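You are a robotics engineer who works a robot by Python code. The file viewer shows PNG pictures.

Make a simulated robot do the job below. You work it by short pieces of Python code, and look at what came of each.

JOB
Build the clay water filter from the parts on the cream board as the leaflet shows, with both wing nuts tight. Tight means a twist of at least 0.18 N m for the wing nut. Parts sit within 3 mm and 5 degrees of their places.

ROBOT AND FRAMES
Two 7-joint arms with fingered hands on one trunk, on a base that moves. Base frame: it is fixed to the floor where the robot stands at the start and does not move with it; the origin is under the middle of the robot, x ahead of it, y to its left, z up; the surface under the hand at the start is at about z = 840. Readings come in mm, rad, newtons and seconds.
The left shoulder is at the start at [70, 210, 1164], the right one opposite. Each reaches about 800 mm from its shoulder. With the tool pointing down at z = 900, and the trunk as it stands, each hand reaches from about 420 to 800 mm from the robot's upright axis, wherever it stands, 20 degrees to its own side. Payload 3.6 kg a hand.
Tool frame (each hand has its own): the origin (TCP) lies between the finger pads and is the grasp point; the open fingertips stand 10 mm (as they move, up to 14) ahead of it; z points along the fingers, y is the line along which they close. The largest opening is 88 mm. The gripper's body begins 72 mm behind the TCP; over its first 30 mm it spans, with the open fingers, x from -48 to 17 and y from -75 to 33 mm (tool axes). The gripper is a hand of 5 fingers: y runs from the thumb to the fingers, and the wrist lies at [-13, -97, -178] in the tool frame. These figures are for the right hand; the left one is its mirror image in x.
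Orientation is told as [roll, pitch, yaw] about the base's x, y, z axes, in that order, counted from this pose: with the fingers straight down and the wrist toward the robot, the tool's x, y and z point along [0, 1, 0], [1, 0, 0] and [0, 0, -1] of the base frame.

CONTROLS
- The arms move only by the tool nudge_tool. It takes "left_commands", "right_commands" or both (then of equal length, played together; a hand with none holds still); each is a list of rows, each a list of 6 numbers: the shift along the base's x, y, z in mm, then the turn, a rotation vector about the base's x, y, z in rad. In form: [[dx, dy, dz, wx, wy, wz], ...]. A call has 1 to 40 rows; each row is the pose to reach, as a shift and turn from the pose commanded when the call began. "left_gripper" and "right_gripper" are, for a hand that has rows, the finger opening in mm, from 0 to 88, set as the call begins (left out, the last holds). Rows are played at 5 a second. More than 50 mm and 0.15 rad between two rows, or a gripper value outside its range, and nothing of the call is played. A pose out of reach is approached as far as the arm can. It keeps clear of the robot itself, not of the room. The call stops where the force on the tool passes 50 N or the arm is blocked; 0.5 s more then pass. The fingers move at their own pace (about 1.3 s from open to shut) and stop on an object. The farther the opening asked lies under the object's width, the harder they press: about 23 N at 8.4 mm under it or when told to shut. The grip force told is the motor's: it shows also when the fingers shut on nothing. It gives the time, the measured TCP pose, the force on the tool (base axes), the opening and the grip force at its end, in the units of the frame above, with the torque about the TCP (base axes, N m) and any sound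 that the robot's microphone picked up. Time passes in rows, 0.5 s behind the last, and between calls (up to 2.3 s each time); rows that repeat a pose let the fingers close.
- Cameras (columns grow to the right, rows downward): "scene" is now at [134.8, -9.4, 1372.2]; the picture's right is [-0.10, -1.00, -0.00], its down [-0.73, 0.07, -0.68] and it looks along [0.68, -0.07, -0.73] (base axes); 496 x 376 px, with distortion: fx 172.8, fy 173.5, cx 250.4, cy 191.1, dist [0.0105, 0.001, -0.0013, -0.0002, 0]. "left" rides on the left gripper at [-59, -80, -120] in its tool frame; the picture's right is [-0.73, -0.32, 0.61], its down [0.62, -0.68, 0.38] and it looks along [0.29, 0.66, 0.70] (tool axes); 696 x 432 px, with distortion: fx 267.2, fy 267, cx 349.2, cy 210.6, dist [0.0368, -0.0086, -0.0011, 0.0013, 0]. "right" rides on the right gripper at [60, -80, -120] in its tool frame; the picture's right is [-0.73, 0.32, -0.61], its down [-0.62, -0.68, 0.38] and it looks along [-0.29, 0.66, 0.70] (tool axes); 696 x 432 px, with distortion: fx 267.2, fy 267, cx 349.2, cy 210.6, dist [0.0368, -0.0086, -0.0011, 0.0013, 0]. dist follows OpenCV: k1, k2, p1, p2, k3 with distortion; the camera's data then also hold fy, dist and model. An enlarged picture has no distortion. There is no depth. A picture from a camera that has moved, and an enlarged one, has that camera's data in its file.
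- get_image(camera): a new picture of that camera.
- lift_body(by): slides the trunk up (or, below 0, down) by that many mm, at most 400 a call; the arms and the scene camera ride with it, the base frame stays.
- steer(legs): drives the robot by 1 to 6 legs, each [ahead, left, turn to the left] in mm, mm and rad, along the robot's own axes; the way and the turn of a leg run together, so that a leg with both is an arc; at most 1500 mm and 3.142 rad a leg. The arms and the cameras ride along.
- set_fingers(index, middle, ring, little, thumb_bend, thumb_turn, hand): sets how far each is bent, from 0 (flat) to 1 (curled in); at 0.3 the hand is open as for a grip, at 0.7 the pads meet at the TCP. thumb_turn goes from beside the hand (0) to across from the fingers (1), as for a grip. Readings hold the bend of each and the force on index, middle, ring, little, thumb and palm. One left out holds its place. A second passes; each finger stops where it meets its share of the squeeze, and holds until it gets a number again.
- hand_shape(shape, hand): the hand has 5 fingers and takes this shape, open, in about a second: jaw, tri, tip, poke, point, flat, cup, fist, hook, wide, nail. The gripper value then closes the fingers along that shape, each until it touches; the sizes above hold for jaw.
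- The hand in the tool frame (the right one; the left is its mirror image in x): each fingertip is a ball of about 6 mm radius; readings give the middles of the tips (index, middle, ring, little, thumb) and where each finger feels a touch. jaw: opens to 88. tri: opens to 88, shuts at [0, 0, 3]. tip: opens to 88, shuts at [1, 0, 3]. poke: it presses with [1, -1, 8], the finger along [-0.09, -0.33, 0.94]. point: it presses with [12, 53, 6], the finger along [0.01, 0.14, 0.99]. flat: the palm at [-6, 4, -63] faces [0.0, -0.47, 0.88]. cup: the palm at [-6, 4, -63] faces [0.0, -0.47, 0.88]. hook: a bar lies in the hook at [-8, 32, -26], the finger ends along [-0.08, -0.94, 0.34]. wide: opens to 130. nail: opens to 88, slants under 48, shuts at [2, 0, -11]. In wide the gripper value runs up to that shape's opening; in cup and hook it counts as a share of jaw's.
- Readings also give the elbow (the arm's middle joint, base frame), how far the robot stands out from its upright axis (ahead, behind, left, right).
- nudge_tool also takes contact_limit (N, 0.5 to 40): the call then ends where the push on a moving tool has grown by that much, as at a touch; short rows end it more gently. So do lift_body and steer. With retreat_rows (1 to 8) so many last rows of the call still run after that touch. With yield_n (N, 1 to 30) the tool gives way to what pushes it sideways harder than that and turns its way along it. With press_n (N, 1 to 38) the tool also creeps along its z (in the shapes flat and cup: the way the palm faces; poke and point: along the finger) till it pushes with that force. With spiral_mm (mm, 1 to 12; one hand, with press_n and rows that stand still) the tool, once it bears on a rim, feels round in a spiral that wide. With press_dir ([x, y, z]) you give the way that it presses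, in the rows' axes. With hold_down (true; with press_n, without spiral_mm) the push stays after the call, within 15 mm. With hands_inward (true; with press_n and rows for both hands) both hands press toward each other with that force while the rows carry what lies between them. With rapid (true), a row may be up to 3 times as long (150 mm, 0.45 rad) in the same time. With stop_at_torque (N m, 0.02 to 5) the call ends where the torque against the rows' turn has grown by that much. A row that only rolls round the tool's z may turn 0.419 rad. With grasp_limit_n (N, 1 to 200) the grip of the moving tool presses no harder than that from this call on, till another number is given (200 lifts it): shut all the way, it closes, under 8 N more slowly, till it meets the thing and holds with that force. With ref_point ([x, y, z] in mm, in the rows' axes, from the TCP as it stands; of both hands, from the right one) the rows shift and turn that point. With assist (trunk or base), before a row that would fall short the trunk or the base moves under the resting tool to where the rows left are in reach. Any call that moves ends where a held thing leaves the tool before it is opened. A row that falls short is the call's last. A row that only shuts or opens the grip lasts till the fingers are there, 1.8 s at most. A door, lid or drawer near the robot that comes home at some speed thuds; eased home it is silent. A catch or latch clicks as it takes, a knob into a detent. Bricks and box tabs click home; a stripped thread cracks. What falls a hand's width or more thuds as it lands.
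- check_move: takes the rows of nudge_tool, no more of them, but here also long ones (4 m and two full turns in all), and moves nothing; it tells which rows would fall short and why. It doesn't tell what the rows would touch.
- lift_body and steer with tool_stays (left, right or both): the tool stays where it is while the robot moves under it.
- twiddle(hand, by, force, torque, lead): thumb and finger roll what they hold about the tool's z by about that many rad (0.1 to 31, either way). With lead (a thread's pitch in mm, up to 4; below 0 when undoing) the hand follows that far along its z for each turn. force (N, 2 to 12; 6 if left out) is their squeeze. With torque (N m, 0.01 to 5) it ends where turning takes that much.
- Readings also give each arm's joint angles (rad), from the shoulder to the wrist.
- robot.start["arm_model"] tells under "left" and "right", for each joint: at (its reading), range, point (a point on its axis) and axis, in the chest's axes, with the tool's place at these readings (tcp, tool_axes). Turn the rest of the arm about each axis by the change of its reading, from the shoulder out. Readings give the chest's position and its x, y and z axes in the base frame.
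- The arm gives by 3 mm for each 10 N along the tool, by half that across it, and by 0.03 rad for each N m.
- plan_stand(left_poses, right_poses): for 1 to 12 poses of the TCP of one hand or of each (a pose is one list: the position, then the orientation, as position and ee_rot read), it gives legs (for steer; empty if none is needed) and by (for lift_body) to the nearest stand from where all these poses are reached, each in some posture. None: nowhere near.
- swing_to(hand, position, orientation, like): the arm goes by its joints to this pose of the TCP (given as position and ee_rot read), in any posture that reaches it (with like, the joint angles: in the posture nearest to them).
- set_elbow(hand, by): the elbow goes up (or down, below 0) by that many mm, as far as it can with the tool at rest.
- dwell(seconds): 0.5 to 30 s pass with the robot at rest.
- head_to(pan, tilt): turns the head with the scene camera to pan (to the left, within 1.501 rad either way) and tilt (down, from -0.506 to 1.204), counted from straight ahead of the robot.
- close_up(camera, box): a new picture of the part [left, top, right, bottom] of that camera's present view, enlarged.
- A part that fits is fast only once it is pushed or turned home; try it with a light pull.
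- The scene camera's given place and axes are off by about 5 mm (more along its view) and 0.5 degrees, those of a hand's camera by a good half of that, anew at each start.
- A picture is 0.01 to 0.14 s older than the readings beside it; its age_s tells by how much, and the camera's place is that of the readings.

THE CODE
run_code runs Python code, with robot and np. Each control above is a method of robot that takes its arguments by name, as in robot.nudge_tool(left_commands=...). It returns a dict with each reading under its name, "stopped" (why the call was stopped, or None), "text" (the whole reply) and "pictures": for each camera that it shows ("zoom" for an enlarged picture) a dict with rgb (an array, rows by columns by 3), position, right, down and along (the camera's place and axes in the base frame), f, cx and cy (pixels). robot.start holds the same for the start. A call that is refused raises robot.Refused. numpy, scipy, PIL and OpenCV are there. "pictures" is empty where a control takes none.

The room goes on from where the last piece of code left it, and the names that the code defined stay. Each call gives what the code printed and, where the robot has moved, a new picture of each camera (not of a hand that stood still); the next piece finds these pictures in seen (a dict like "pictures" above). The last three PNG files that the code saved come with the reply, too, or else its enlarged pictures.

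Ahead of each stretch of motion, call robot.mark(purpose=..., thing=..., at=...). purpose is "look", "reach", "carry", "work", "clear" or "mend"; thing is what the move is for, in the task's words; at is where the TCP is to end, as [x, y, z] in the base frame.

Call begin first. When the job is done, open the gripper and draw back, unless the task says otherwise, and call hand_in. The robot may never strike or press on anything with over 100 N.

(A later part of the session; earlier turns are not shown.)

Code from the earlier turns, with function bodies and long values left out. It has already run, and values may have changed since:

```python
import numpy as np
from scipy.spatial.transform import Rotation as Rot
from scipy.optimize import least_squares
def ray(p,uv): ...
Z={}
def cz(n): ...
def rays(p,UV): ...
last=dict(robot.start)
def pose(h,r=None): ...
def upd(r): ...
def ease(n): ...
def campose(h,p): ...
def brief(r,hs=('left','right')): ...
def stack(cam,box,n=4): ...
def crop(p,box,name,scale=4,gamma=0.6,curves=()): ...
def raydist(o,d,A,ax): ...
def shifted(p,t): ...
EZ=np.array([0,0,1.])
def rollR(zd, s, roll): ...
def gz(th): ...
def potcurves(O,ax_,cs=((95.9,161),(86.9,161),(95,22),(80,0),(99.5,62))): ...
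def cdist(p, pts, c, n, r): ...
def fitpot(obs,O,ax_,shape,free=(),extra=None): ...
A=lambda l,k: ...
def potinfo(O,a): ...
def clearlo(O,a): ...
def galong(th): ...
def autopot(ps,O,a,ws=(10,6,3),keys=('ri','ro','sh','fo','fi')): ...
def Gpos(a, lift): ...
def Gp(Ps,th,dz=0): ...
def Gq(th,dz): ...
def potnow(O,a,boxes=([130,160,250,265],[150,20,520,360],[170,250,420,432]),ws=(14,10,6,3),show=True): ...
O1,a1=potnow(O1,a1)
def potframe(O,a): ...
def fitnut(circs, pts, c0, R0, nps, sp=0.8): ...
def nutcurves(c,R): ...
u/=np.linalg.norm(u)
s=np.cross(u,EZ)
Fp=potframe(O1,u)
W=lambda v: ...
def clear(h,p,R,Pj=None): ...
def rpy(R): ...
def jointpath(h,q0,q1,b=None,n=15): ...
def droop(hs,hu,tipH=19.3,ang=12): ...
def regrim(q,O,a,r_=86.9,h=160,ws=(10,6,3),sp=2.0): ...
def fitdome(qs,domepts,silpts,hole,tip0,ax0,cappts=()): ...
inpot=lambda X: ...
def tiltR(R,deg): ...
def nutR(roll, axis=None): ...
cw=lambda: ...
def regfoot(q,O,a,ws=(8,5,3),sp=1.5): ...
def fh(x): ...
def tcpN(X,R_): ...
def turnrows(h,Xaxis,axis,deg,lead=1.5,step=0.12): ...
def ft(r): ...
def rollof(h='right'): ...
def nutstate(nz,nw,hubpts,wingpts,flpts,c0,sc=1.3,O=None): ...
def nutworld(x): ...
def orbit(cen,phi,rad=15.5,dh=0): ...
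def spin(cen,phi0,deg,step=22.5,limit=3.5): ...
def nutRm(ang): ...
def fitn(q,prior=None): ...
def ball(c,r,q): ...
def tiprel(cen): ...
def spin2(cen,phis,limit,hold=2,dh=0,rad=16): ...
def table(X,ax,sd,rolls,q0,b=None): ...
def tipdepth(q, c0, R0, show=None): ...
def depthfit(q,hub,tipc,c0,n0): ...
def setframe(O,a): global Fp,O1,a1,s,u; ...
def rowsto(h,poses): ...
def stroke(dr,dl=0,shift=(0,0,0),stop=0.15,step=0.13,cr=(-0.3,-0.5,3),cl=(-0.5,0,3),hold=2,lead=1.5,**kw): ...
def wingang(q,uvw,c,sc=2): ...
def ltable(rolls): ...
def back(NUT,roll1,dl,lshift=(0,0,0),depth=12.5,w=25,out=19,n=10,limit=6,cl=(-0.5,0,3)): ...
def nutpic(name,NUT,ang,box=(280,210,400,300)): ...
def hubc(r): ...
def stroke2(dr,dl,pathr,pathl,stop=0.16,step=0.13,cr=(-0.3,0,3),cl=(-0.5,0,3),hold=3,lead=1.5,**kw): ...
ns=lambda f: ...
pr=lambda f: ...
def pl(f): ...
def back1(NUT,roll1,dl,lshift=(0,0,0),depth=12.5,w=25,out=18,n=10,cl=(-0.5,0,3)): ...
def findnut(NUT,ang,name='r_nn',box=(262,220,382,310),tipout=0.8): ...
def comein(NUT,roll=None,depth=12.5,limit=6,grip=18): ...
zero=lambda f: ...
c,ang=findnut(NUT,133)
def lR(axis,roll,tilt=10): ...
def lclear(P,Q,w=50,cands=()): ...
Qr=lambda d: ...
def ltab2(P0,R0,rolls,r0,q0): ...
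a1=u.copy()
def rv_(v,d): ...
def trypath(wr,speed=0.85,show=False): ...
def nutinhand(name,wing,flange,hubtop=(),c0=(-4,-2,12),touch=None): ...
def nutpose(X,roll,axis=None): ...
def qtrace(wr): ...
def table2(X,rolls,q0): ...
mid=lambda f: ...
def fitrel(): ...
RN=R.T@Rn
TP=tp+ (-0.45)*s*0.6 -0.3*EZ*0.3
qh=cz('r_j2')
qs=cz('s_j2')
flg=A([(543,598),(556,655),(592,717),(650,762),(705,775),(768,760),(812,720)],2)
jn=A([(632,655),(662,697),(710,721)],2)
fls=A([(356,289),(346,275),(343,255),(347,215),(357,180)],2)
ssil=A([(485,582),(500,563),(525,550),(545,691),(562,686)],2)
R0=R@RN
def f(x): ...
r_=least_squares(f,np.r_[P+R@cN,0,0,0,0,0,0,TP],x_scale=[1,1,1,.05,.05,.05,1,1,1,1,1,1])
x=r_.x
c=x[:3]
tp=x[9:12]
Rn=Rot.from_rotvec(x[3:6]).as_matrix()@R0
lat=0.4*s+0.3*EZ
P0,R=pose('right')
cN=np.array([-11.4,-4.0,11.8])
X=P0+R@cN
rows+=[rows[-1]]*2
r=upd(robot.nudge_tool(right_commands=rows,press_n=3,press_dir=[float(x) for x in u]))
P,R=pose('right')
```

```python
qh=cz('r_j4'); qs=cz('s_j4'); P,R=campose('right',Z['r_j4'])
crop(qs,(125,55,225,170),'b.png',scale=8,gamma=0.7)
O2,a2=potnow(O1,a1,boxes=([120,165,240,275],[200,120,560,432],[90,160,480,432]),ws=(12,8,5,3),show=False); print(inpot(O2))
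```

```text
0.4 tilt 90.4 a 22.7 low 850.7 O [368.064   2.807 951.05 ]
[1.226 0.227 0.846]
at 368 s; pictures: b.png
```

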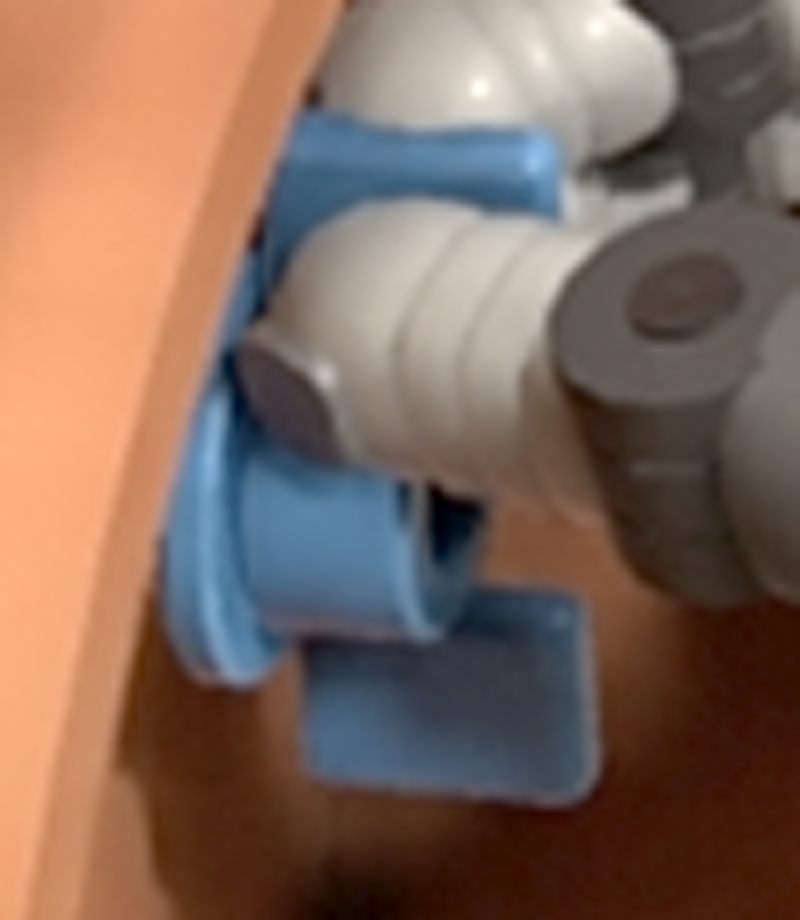

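```python
S8=lambda l:np.array(l,float)/8+[125,55]-0.44
flg=A([(540,600),(553,655),(590,713),(650,760),(712,771),(772,757),(816,715)],2)
fls=S8([(200,400),(172,500),(162,580),(175,655),(215,688),(260,678)]); hbs=S8([(488,520),(478,585),(450,632),(400,590),(397,520)])
R0=R@RN
def f(x):
    c=x[:3]; Rn=Rot.from_rotvec(x[3:6]).as_matrix()@R0; T_=x[6:9]; q2=shifted(qs,T_)
    res=[cdist(qh,flg,c+0.4*Rn[:,2],Rn[:,2],11.9)/0.2,cdist(q2,fls[:4],c+0.2*Rn[:,2],Rn[:,2],11.9)/0.3,cdist(q2,hbs,c+11.8*Rn[:,2],Rn[:,2],8.8)/0.4]
    for q_,uv,X,sg in ((qh,np.array((633,350))/2,[19,0.5,17.6],.4),(qh,np.array((507,398))/2,[19,0.3,4.9],.4),(q2,S8((538,152)),[19,0,17.5],.35),(q2,S8((300,138)),[19,0,5],.5),(q2,S8((577,783)),[-19,0,17.5],.35),(q2,S8((325,762)),[-19,0,5],.35),(q2,S8((566,612)),[-8.8,0,17.5],.4)):
        o,d=ray(q_,uv); res.append(np.cross(d,c+Rn@np.array(X)-o)/sg)
    res.append(T_/2.5); return np.concatenate(res)
r_=least_squares(f,np.r_[P+R@cN,0,0,0,0,0,0],x_scale=[1,1,1,.05,.05,.05,1,1,1]); x=r_.x; c=x[:3]; Rn=Rot.from_rotvec(x[3:6]).as_matrix()@R0
print('nut',inpot(c),'axis',(-Rn[:,2]@Fp).round(3),'tool',(R.T@(c-P)).round(1),np.sqrt(np.mean(r_.fun**2)).round(2),x[6:9])
Pl,Rl=pose('left'); Cg=Pl+Rl@[0.5,0,3]; print('candle',inpot(Cg),((Cg-c)/np.linalg.norm(Cg-c))@Fp,'by hand',(Rl@np.array([0.029,0.36,-0.933]))@Fp,'pot',a2@Fp)
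```

```text
nut [38.941 18.281  6.169] axis [-0.024  0.999  0.034] tool [-10.4  -4.5  10.2] 1.13 [-0.799 -3.139  0.932]
candle [ 36.158 124.324   6.64 ] [-0.026  1.     0.004] by hand [-0.012  1.    -0.018] pot [ 0.019  1.    -0.006]
at 368 s; pictures: none, as the robot has not moved
```

```python
P0,R=pose('right'); X=P0+R@cN
c0=np.array([-1.3,0,0.9]); rows=[list(Fp@(c0*f))+[0,0,0] for f in (0.5,1,1.3)]
for a_ in np.radians(145+45*np.arange(1,9)): rows.append(list(Fp@(c0+1.3*np.array([np.cos(a_),0,np.sin(a_)])))+[0,0,0])
rows+=[list(Fp@c0)+[0,0,0]]*3
r=upd(robot.nudge_tool(right_commands=rows,press_n=4,press_dir=[float(x) for x in u])); brief(r); ft(r)
P,R=pose('right'); print('nut moved',(P+R@cN-X)@Fp,inpot(P+R@cN),rollof())
Z['r_j5']=stack('right',(280,210,400,300),3); Z['s_j5']=stack('scene',(190,205,250,250),4)
crop(cz('r_j5'),(0,0,696,434),'a.png',scale=2,gamma=0.7); crop(cz('s_j5'),(0,0,496,376),'b.png',scale=2,gamma=0.7)
```

```text
left pos [448.3, 107.9, 958.0] rpy [-8.4 69.7 59.4] F [1.9, 1.1, -1.4] M [0.04, -0.03, 0.02] w 38.9 g 23.0 ff [10.6, 12.7, 0.0, 0.0, 20.0, 0.1]
right pos [412.9, -3.7, 967.4] rpy [ 90.1  19.9 -17. ] F [0.3, -1.3, 0.1] M [-0.06, 0.05, -0.09] w 3.3 g 18.0 ff [9.0, 12.0, 0.0, 0.1, 14.1, 0.1]
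  | left_touch: [[-7.1, 25.4, 4.8], [6.2, 26.2, 4.1], -, -, [0.5, -25.8, 3.4]] / right_touch: [[5.7, -1.7, 1.8], [-7.9, 3.9, 3.9], -, -, [-1.7, -6.1, 3.4]]
left F(s,u,up) [ 1.4  1.7 -1.4] M [ 0.05 -0.01  0.02]  right F(s,u,up) [ 0.8 -1.1  0.1] M [-0.07  0.02 -0.09]  
nut moved [-0.489  1.738  2.5  ] [36.738 21.875  7.849] 19.94153806396433
at 372 s; pictures: scene, a.png, b.png
```

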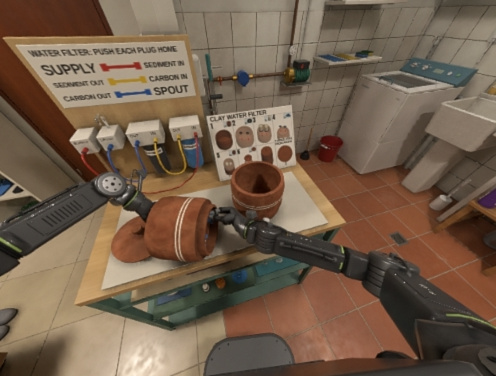

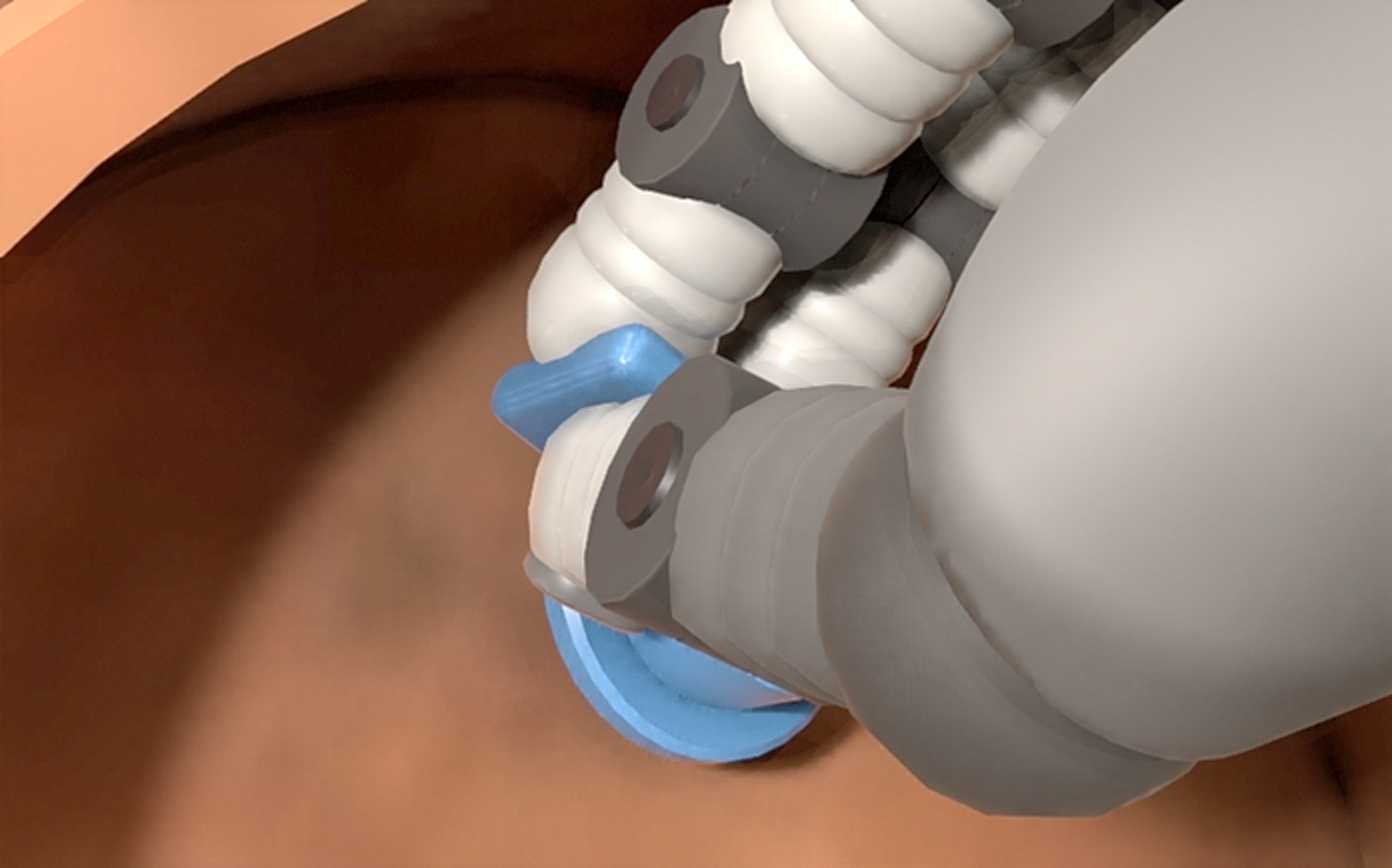

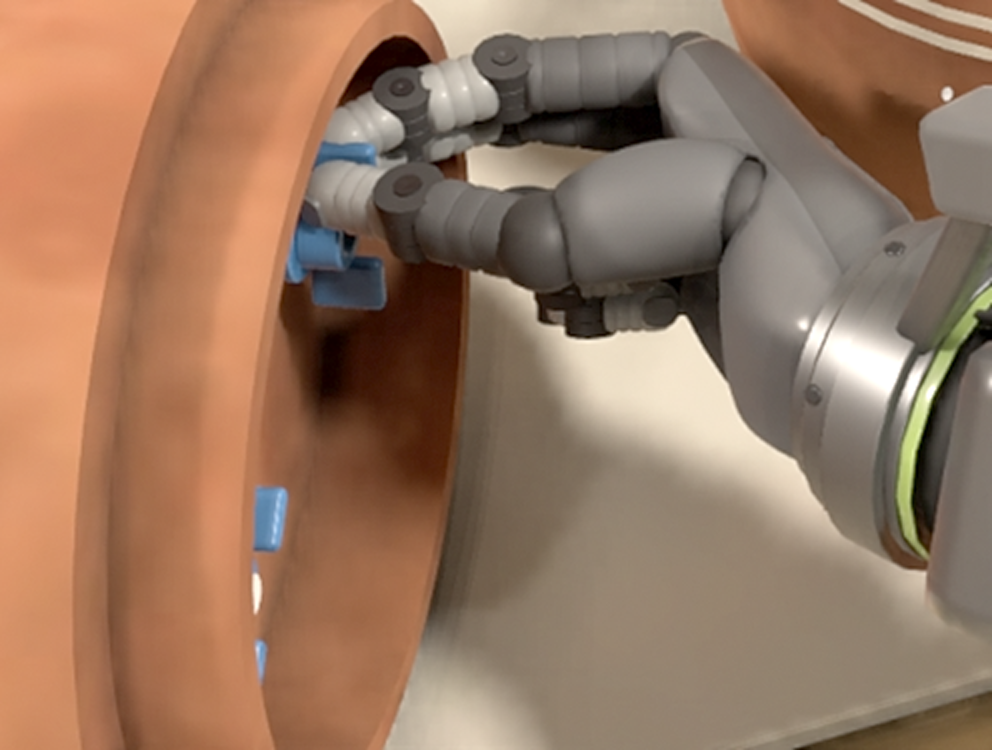

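```python
P0,R=pose('right'); X=P0+R@cN-5*u
rv=np.radians(-3.5*EZ-1.5*s); rows=[]
for f in (0.3,0.65,1,1,1,1,1,1):
    Q=Rot.from_rotvec(rv*f).as_matrix(); rows.append(list(X+Q@(P0-X)-P0)+list(rv*f))
X0=P0+R@cN
r=upd(robot.nudge_tool(right_commands=rows,press_n=4,press_dir=[float(x) for x in u])); brief(r); ft(r)
P,R=pose('right'); print('nut moved',(P+R@cN-X0)@Fp,inpot(P+R@cN),rollof())
Z['r_j6']=stack('right',(280,210,400,300),3); Z['s_j6']=stack('scene',(190,205,250,250),4)
crop(cz('r_j6'),(0,0,696,434),'a.png',scale=2,gamma=0.7); crop(cz('s_j6'),(0,0,496,376),'b.png',scale=2,gamma=0.7)
```

```text
left pos [448.1, 107.9, 957.9] rpy [-8.3 69.7 59.4] F [1.6, 3.5, -1.5] M [0.02, -0.02, -0.03] w 38.9 g 22.9 ff [10.7, 13.2, 0.0, 0.1, 20.2, 0.0]
right pos [413.2, -2.0, 965.6] rpy [ 88.7  19.8 -20.9] F [1.4, -4.0, 0.3] M [-0.06, -0.03, -0.01] w 4.2 g 18.4 ff [10.2, 10.7, 0.0, 0.1, 15.8, 0.1]
  | left_touch: [[-6.6, 24.5, 4.5], [5.7, 26.0, 4.4], -, -, [0.0, -25.8, 4.3]] / right_touch: [[6.9, -0.7, 0.7], [-9.5, 5.1, 3.7], -, -, [0.6, -5.5, 2.3]]
left F(s,u,up) [ 0.2  3.8 -1.5] M [ 0.03 -0.01 -0.03]  right F(s,u,up) [ 2.8 -3.2  0.3] M [-0.04 -0.05 -0.01]  
nut moved [ 0.336  1.961 -2.071] [37.075 23.836  5.778] 19.82607156898124
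at 374 s; pictures: scene, right, a.png, b.png
```

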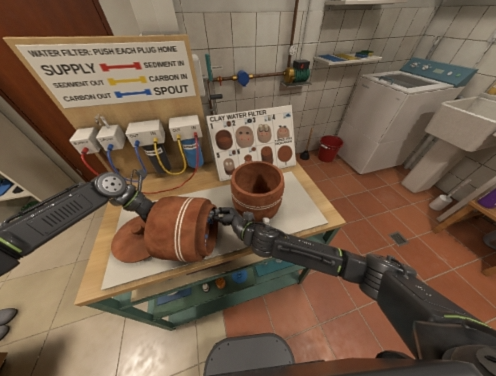

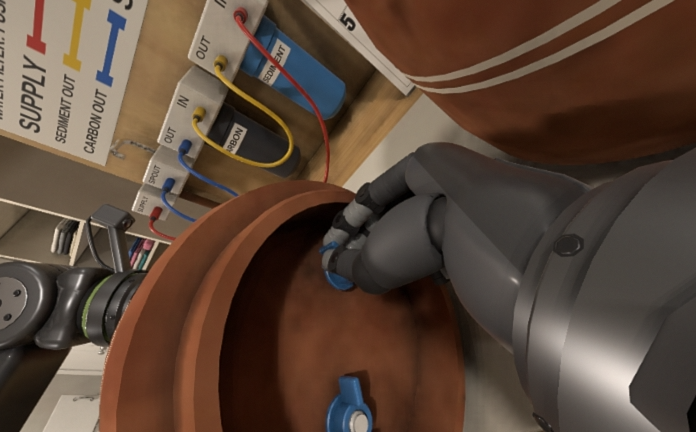

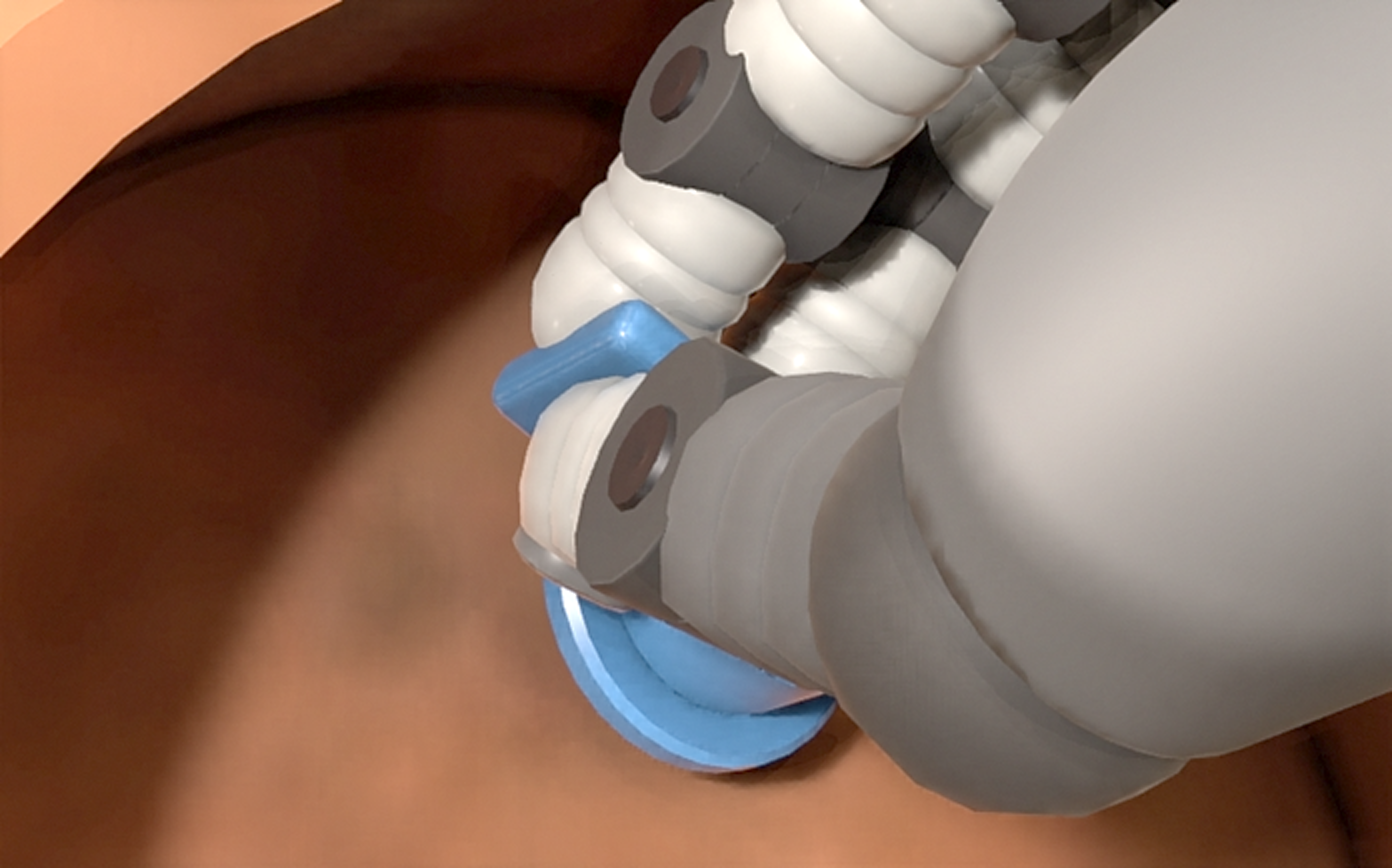

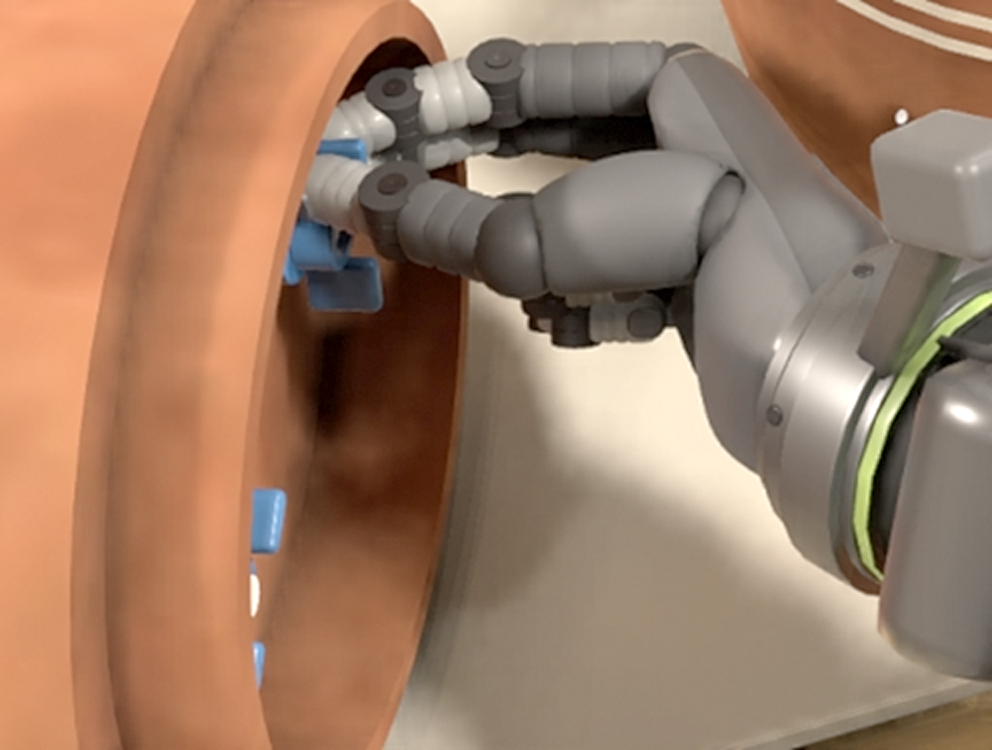

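```python
P0,R=pose('right'); cN=np.array([-10.8,-3.6,11.0]); X=P0+R@cN
rows=turnrows('right',X,u,46,lead=0,step=0.1); n=len(rows)
rows=[list(np.array(w)+np.r_[0.8*s*min(1,(k+1)/3),0,0,0]) for k,w in enumerate(rows)]; rows+=[rows[-1]]*2
Q=Rot.from_rotvec(rows[-1][3:]).as_matrix()@R; print(np.round(clear('right',P0+np.array(rows[-1][:3]),Q)))
r=upd(robot.nudge_tool(right_commands=rows,press_n=3,press_dir=[float(x) for x in u])); brief(r); ft(r)
P,R=pose('right'); print('nut moved',(P+R@cN-X)@Fp,inpot(P+R@cN),rollof())
Z['r_j7']=stack('right',(280,210,400,300),3); Z['s_j7']=stack('scene',(190,205,250,250),4)
crop(cz('r_j7'),(0,0,696,434),'a.png',scale=2,gamma=0.7); crop(cz('s_j7'),(0,0,496,376),'b.png',scale=2,gamma=0.7)
```

```text
[25. 64. 79.]
left pos [448.1, 108.0, 958.0] rpy [-8.3 69.7 59.6] F [2.5, 2.9, -1.1] M [0.03, 0.02, 0.01] w 38.9 g 22.9 ff [10.4, 12.8, 0.2, 0.0, 20.2, 0.0]
right pos [416.9, -3.8, 958.2] rpy [ 89.8  66.  -20.3] F [1.9, -3.9, -0.1] M [-0.07, 0.0, 0.03] w 3.6 g 18.0 ff [8.9, 9.8, 0.0, 0.0, 15.0, 0.0]
  | left_touch: [[-7.2, 25.3, 3.8], [6.0, 25.7, 4.0], -, -, [-0.2, -26.0, 4.0]] / right_touch: [[6.4, -1.8, 0.8], [-9.2, 4.2, 5.3], -, -, [0.5, -5.8, 1.7]]
left F(s,u,up) [ 1.3  3.6 -1.1] M [0.02 0.03 0.01]  right F(s,u,up) [ 3.2 -2.9 -0.1] M [-0.07 -0.03  0.03]  
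nut moved [-0.222 -0.252  0.657] [37.45  22.806  6.881] 66.01025372438986
at 376 s; pictures: scene, right, a.png, b.png
```

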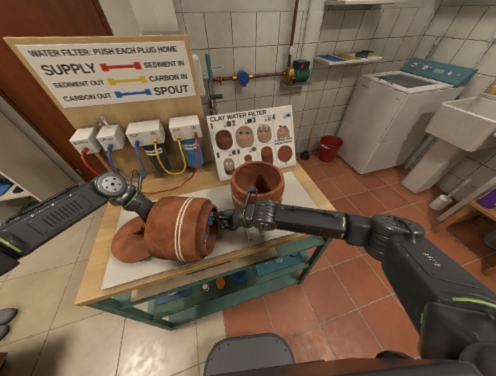

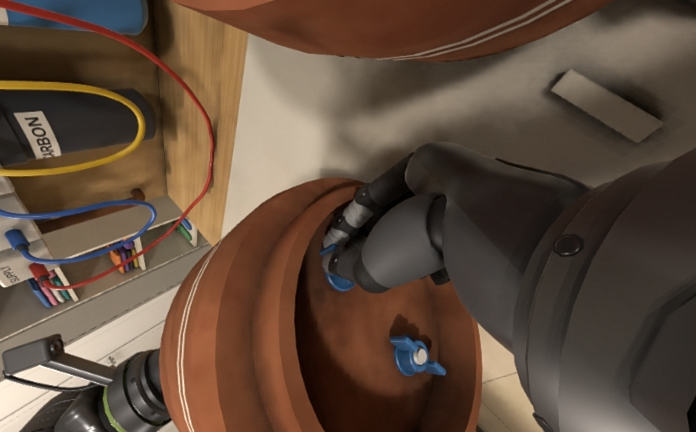

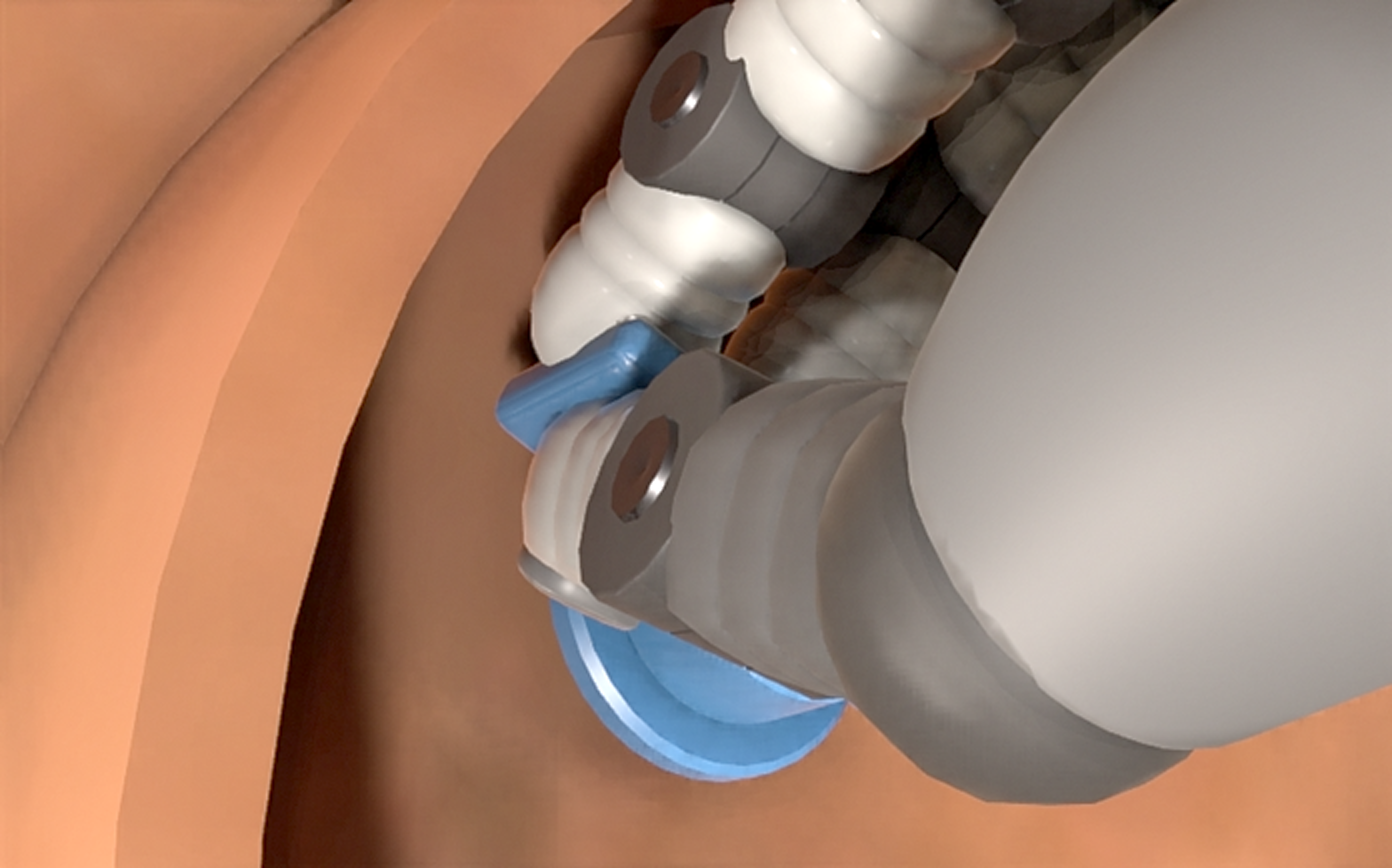

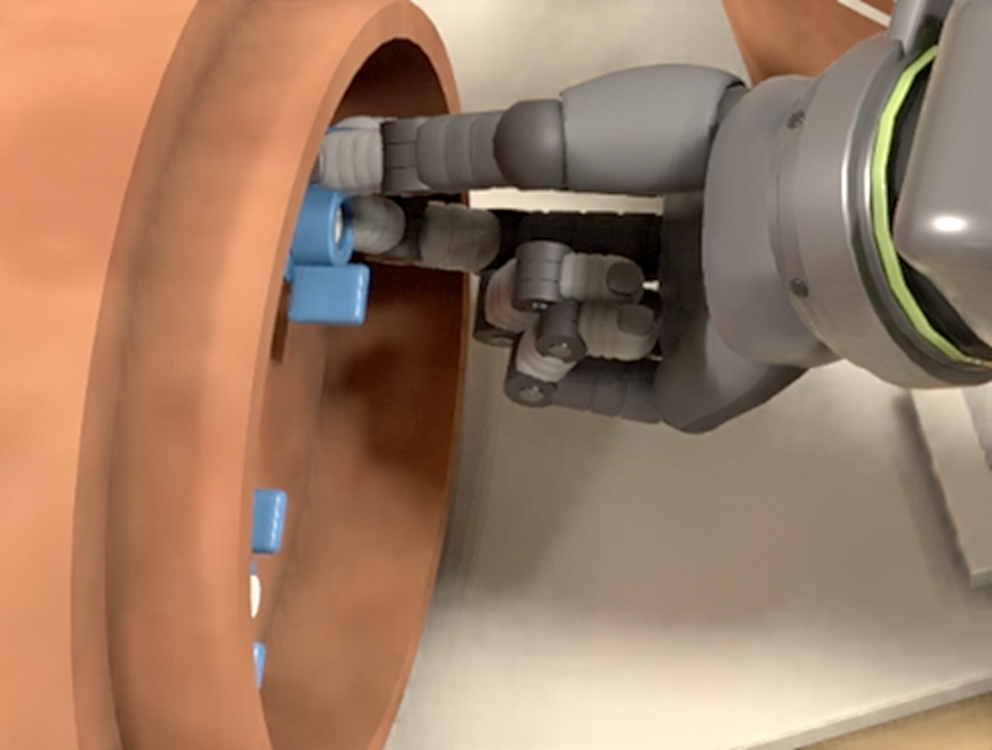

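```python
O2,a2=potnow(O1,a2,boxes=([120,165,240,275],[200,120,560,432],[150,160,500,432]),ws=(8,5,3),show=False); print(inpot(O2))
P,R=pose('right'); Xn=P+R@cN; setframe(O2,a2); print('nut',inpot(Xn),'left',inpot(pose('left')[0]+pose('left')[1]@[0,0,3]),rollof('left'))
ltab2(pose('left')[0],pose('left')[1],[86,70,55,40,25,15],rollof('left'),last['left_joint angles'])
```

```text
0.42 tilt 90.3 a 22.0 low 850.9 O [367.598   3.006 951.196]
[0.719 0.24  0.992]
nut [36.58  22.809  5.889] left [ 35.279 124.702   5.776] 86.91565447042434
86 0.0 0.37 5 [12, 34, 922] knuckle rad 42.0 175.0 [ 1.47  1.01 -1.82  1.54  2.13 -1.05  1.65]
70 0.0 0.65 5 [20, 36, 922] knuckle rad 49.0 175.0 [ 1.41  1.13 -1.79  1.7   2.03 -0.77  1.55]
55 0.0 0.71 3 [21, 41, 924] knuckle rad 55.0 175.0 [ 1.31  1.21 -1.74  1.8   1.99 -0.5   1.4 ]
40 0.0 0.67 3 [18, 35, 920] knuckle rad 61.0 175.0 [ 1.08  1.25 -1.59  1.84  2.12 -0.26  1.04]
25 0.0 0.59 4 [16, 26, 917] knuckle rad 65.0 175.0 [ 0.39  1.17 -0.85  1.83  2.28 -0.23  0.55]
15 0.0 0.62 4 [15, 21, 914] knuckle rad 67.0 175.0 [ 0.08  0.98 -0.44  1.78  2.24 -0.34  0.31]
at 376 s; pictures: 803_zoom.png, 804_zoom.png, 805_zoom.png
```

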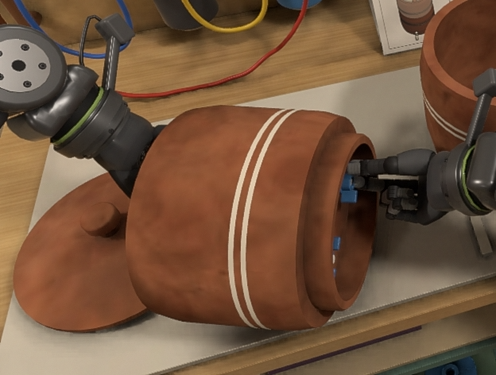

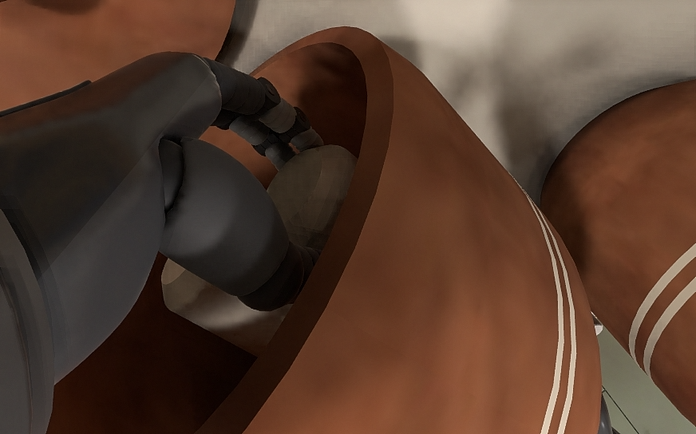

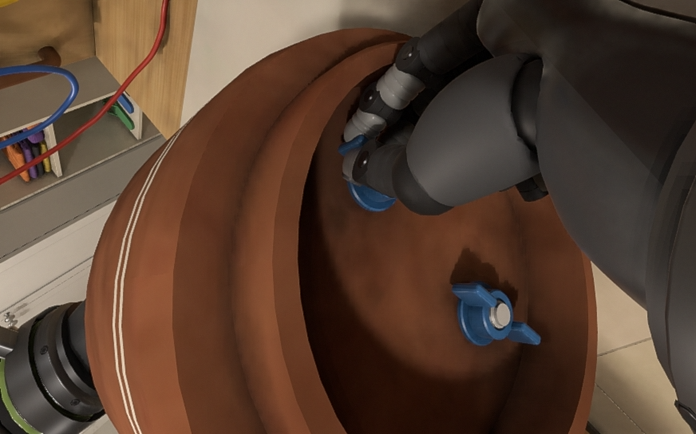

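```python
sh=lambda f:(2.0*min(1,2*f),0,0)
robot.mark(purpose='work',thing='wing nut',at=[float(x) for x in pose('right')[0]+2*s])
r=stroke2(5,69,sh,sh,stop=0.2,cr=cN,cl=(0.3,0,3.5),step=0.13,lead=0)
```

```text
left pos [448.1, 108.2, 958.1] rpy [-83.   16.7  -0.9] F [0.9, 3.0, -0.8] M [0.04, 0.05, 0.08] w 38.8 g 23.0 ff [10.1, 13.3, 0.0, 0.0, 20.2, 0.0]
right pos [418.6, -4.2, 957.7] rpy [ 90.   70.9 -20. ] F [-2.1, -3.1, 0.9] M [-0.01, 0.03, 0.02] w 3.6 g 18.3 ff [8.4, 9.5, 0.1, 0.1, 15.4, 0.0]
  | left_touch: [[-6.1, 24.6, 4.2], [7.2, 26.3, 4.4], -, -, [0.8, -25.8, 4.1]] / right_touch: [[5.9, -3.4, 1.5], [-8.7, 4.1, 5.6], -, -, [-0.5, -6.2, 2.1]]
left F(s,u,up) [-0.3  3.1 -0.8] M [0.02 0.06 0.08]  right F(s,u,up) [-0.8 -3.7  0.9] M [-0.02  0.02  0.02]  
rolls 70.9 17.8 [49.982 12.445  6.504] [ 35.182 127.705   6.904]
at 379 s; pictures: scene, right, left
```

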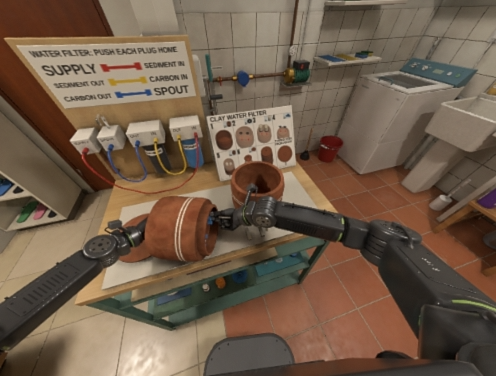

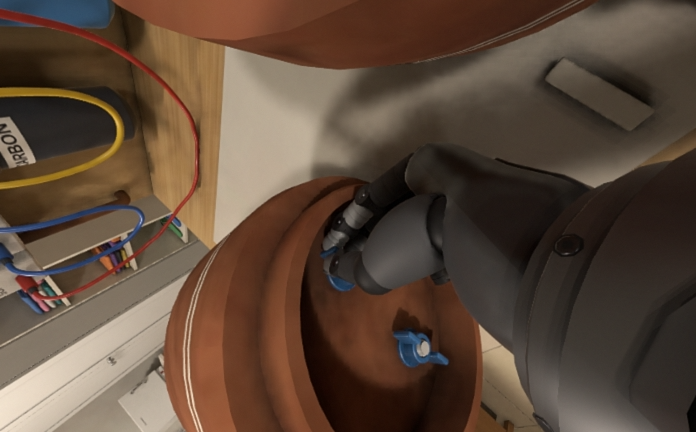

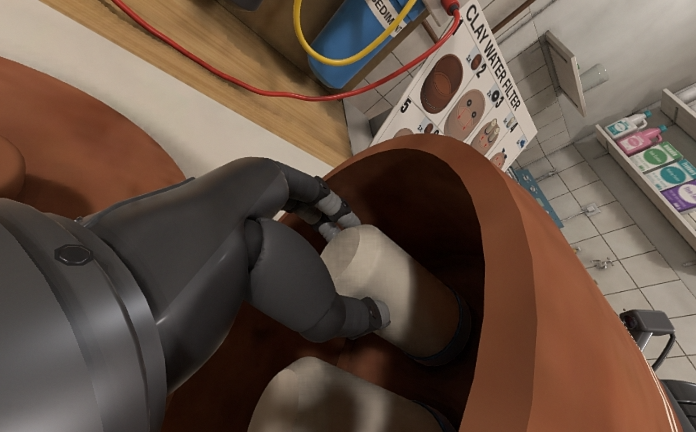

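```python
P,R=pose('right'); NUT=P+R@cN+0.6*u-0.5*s; print(inpot(NUT))
LEAN=3
def gripR(roll): return rollR(u,s,roll)@Rot.from_rotvec([-np.radians(LEAN),0,0]).as_matrix()
print(gripR(0).T@(-u))
def back1(NUT,roll1,dl,lshift=(0,0,0),depth=12.5,w=21,out=19,n=10,cl=(0.3,0,3.5),offy=1.3):
    P,R=pose('right'); r0=rollof('right'); R1=gripR(roll1); G=NUT-depth*u-R1@np.array([-0.3,offy,0])
    o0=out+(P-G)@u
    ps=[(P-0.1*o0*u,R),(P-0.5*o0*u,R),(P-0.88*o0*u,R)]; fs=[0,0,0]
    dz=np.radians(roll1-r0); E_=Rot.from_matrix(R1@(R@Rot.from_rotvec([0,0,dz]).as_matrix()).T).as_rotvec()
    for k,f in enumerate(ease(n)[0],1):
        Q=Rot.from_rotvec(E_*f).as_matrix()@R@Rot.from_rotvec([0,0,dz*f]).as_matrix(); g=min(1,1.5*f)
        ps.append(((P-o0*u)*(1-g)+(G-out*u)*g+(0.1*out*u if k==n else 0),Q)); fs.append(f)
    cmd={'right_commands':rowsto('right',ps)}
    if dl or np.any(lshift):
        Pl,Rl=pose('left'); X=Pl+Rl@np.array(cl); rows=[]
        for f in fs:
            t=np.radians(dl)*f; Q=Rot.from_rotvec(u*t).as_matrix(); rows.append(list(X+Q@(Pl-X)-Pl+Fp@np.array(lshift,float)*f)+list(u*t))
        cmd['left_commands']=rows
    t=robot.check_move(**cmd)['text']
    if 'every row is in reach' not in t or 'fall' in t: print('CHECK',t); raise RuntimeError
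    r=upd(robot.nudge_tool(**cmd,right_gripper=w)); brief(r,['right']); ft(r); print('rolls',rollof('right').round(1),rollof('left').round(1),r['time'],'left at',inpot(pose('left')[0]+pose('left')[1]@np.array(cl))); return r
```

```text
[37.719 23.637  6.379]
[ 0.     0.052 -0.999]
at 379 s; pictures: none, as the robot has not moved
```

```python
NUT=W((37.3,22.2,6.2))
robot.mark(purpose='work',thing='wing nut',at=[float(x) for x in NUT-12.5*u])
r=back1(NUT,-14,69,lshift=(0.8,-0.8,0),n=10)
c,ang=findnut(NUT,125)
Z['s_j8']=stack('scene',(190,205,250,250),4); crop(cz('s_j8'),(0,0,496,376),'b.png',scale=2,gamma=0.7,curves=nutcurves(c,nutRm(ang)))
```

```text
Traceback (most recent call last):
  File "code192", line 3, in <module>
    r=back1(NUT,-14,69,lshift=(0.8,-0.8,0),n=10)
  File "code191", line 21, in back1
    r=upd(robot.nudge_tool(**cmd,right_gripper=w)); brief(r,['right']); ft(r); print('rolls',rollof('right').round(1),rollof('left').round(1),r['time'],'left at',inpot(pose('left')[0]+pose('left')[1]@np.array(cl))); return r
          ~~~~~~~~~~~~~~~~^^^^^^^^^^^^^^^^^^^^^^^
Refused: row 6 steps farther than a row can; nothing moved
at 379 s; pictures: scene
```

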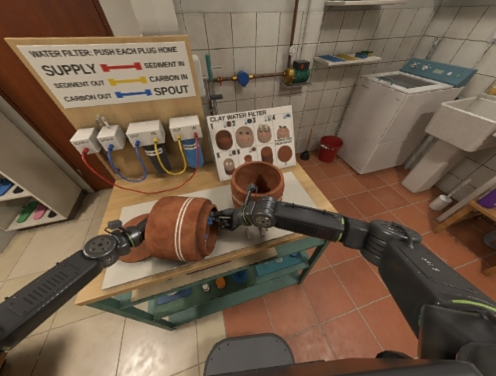

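```python
def nfor(*degs):
    n=4
    while ease(n)[1]*np.radians(max(abs(d) for d in degs)+1.5)>0.148: n+=1
    return n
r=back1(NUT,-14,69,lshift=(0.8,-0.8,0),n=nfor(69,rollof()+14))
c,ang=findnut(NUT,125)
Z['s_j8']=stack('scene',(190,205,250,250),4); crop(cz('s_j8'),(0,0,496,376),'b.png',scale=2,gamma=0.7,curves=nutcurves(c,nutRm(ang)))
```

```text
right pos [399.1, -17.1, 956.2] rpy [ 90.6 -13.8 -25.2] F [1.1, -0.1, 0.3] M [-0.01, 0.01, -0.01] w 22.5 g 0.1 ff [0.0, 0.0, 0.0, 0.0, 0.0, 0.0]
left F(s,u,up) [ 0.4 -0.  -0.7] M [-0.03 -0.    0.01]  right F(s,u,up) [1.1 0.3 0.3] M [-0.01  0.01 -0.01]  
rolls -13.8 87.0 383.0 left at [ 38.466 122.3     4.086]
nut [40.276 24.595  4.668] delta [ 3.   2.4 -1.5] wings 132.4 score -13.3
at 383 s; pictures: scene, right, left, a.png, b.png
```

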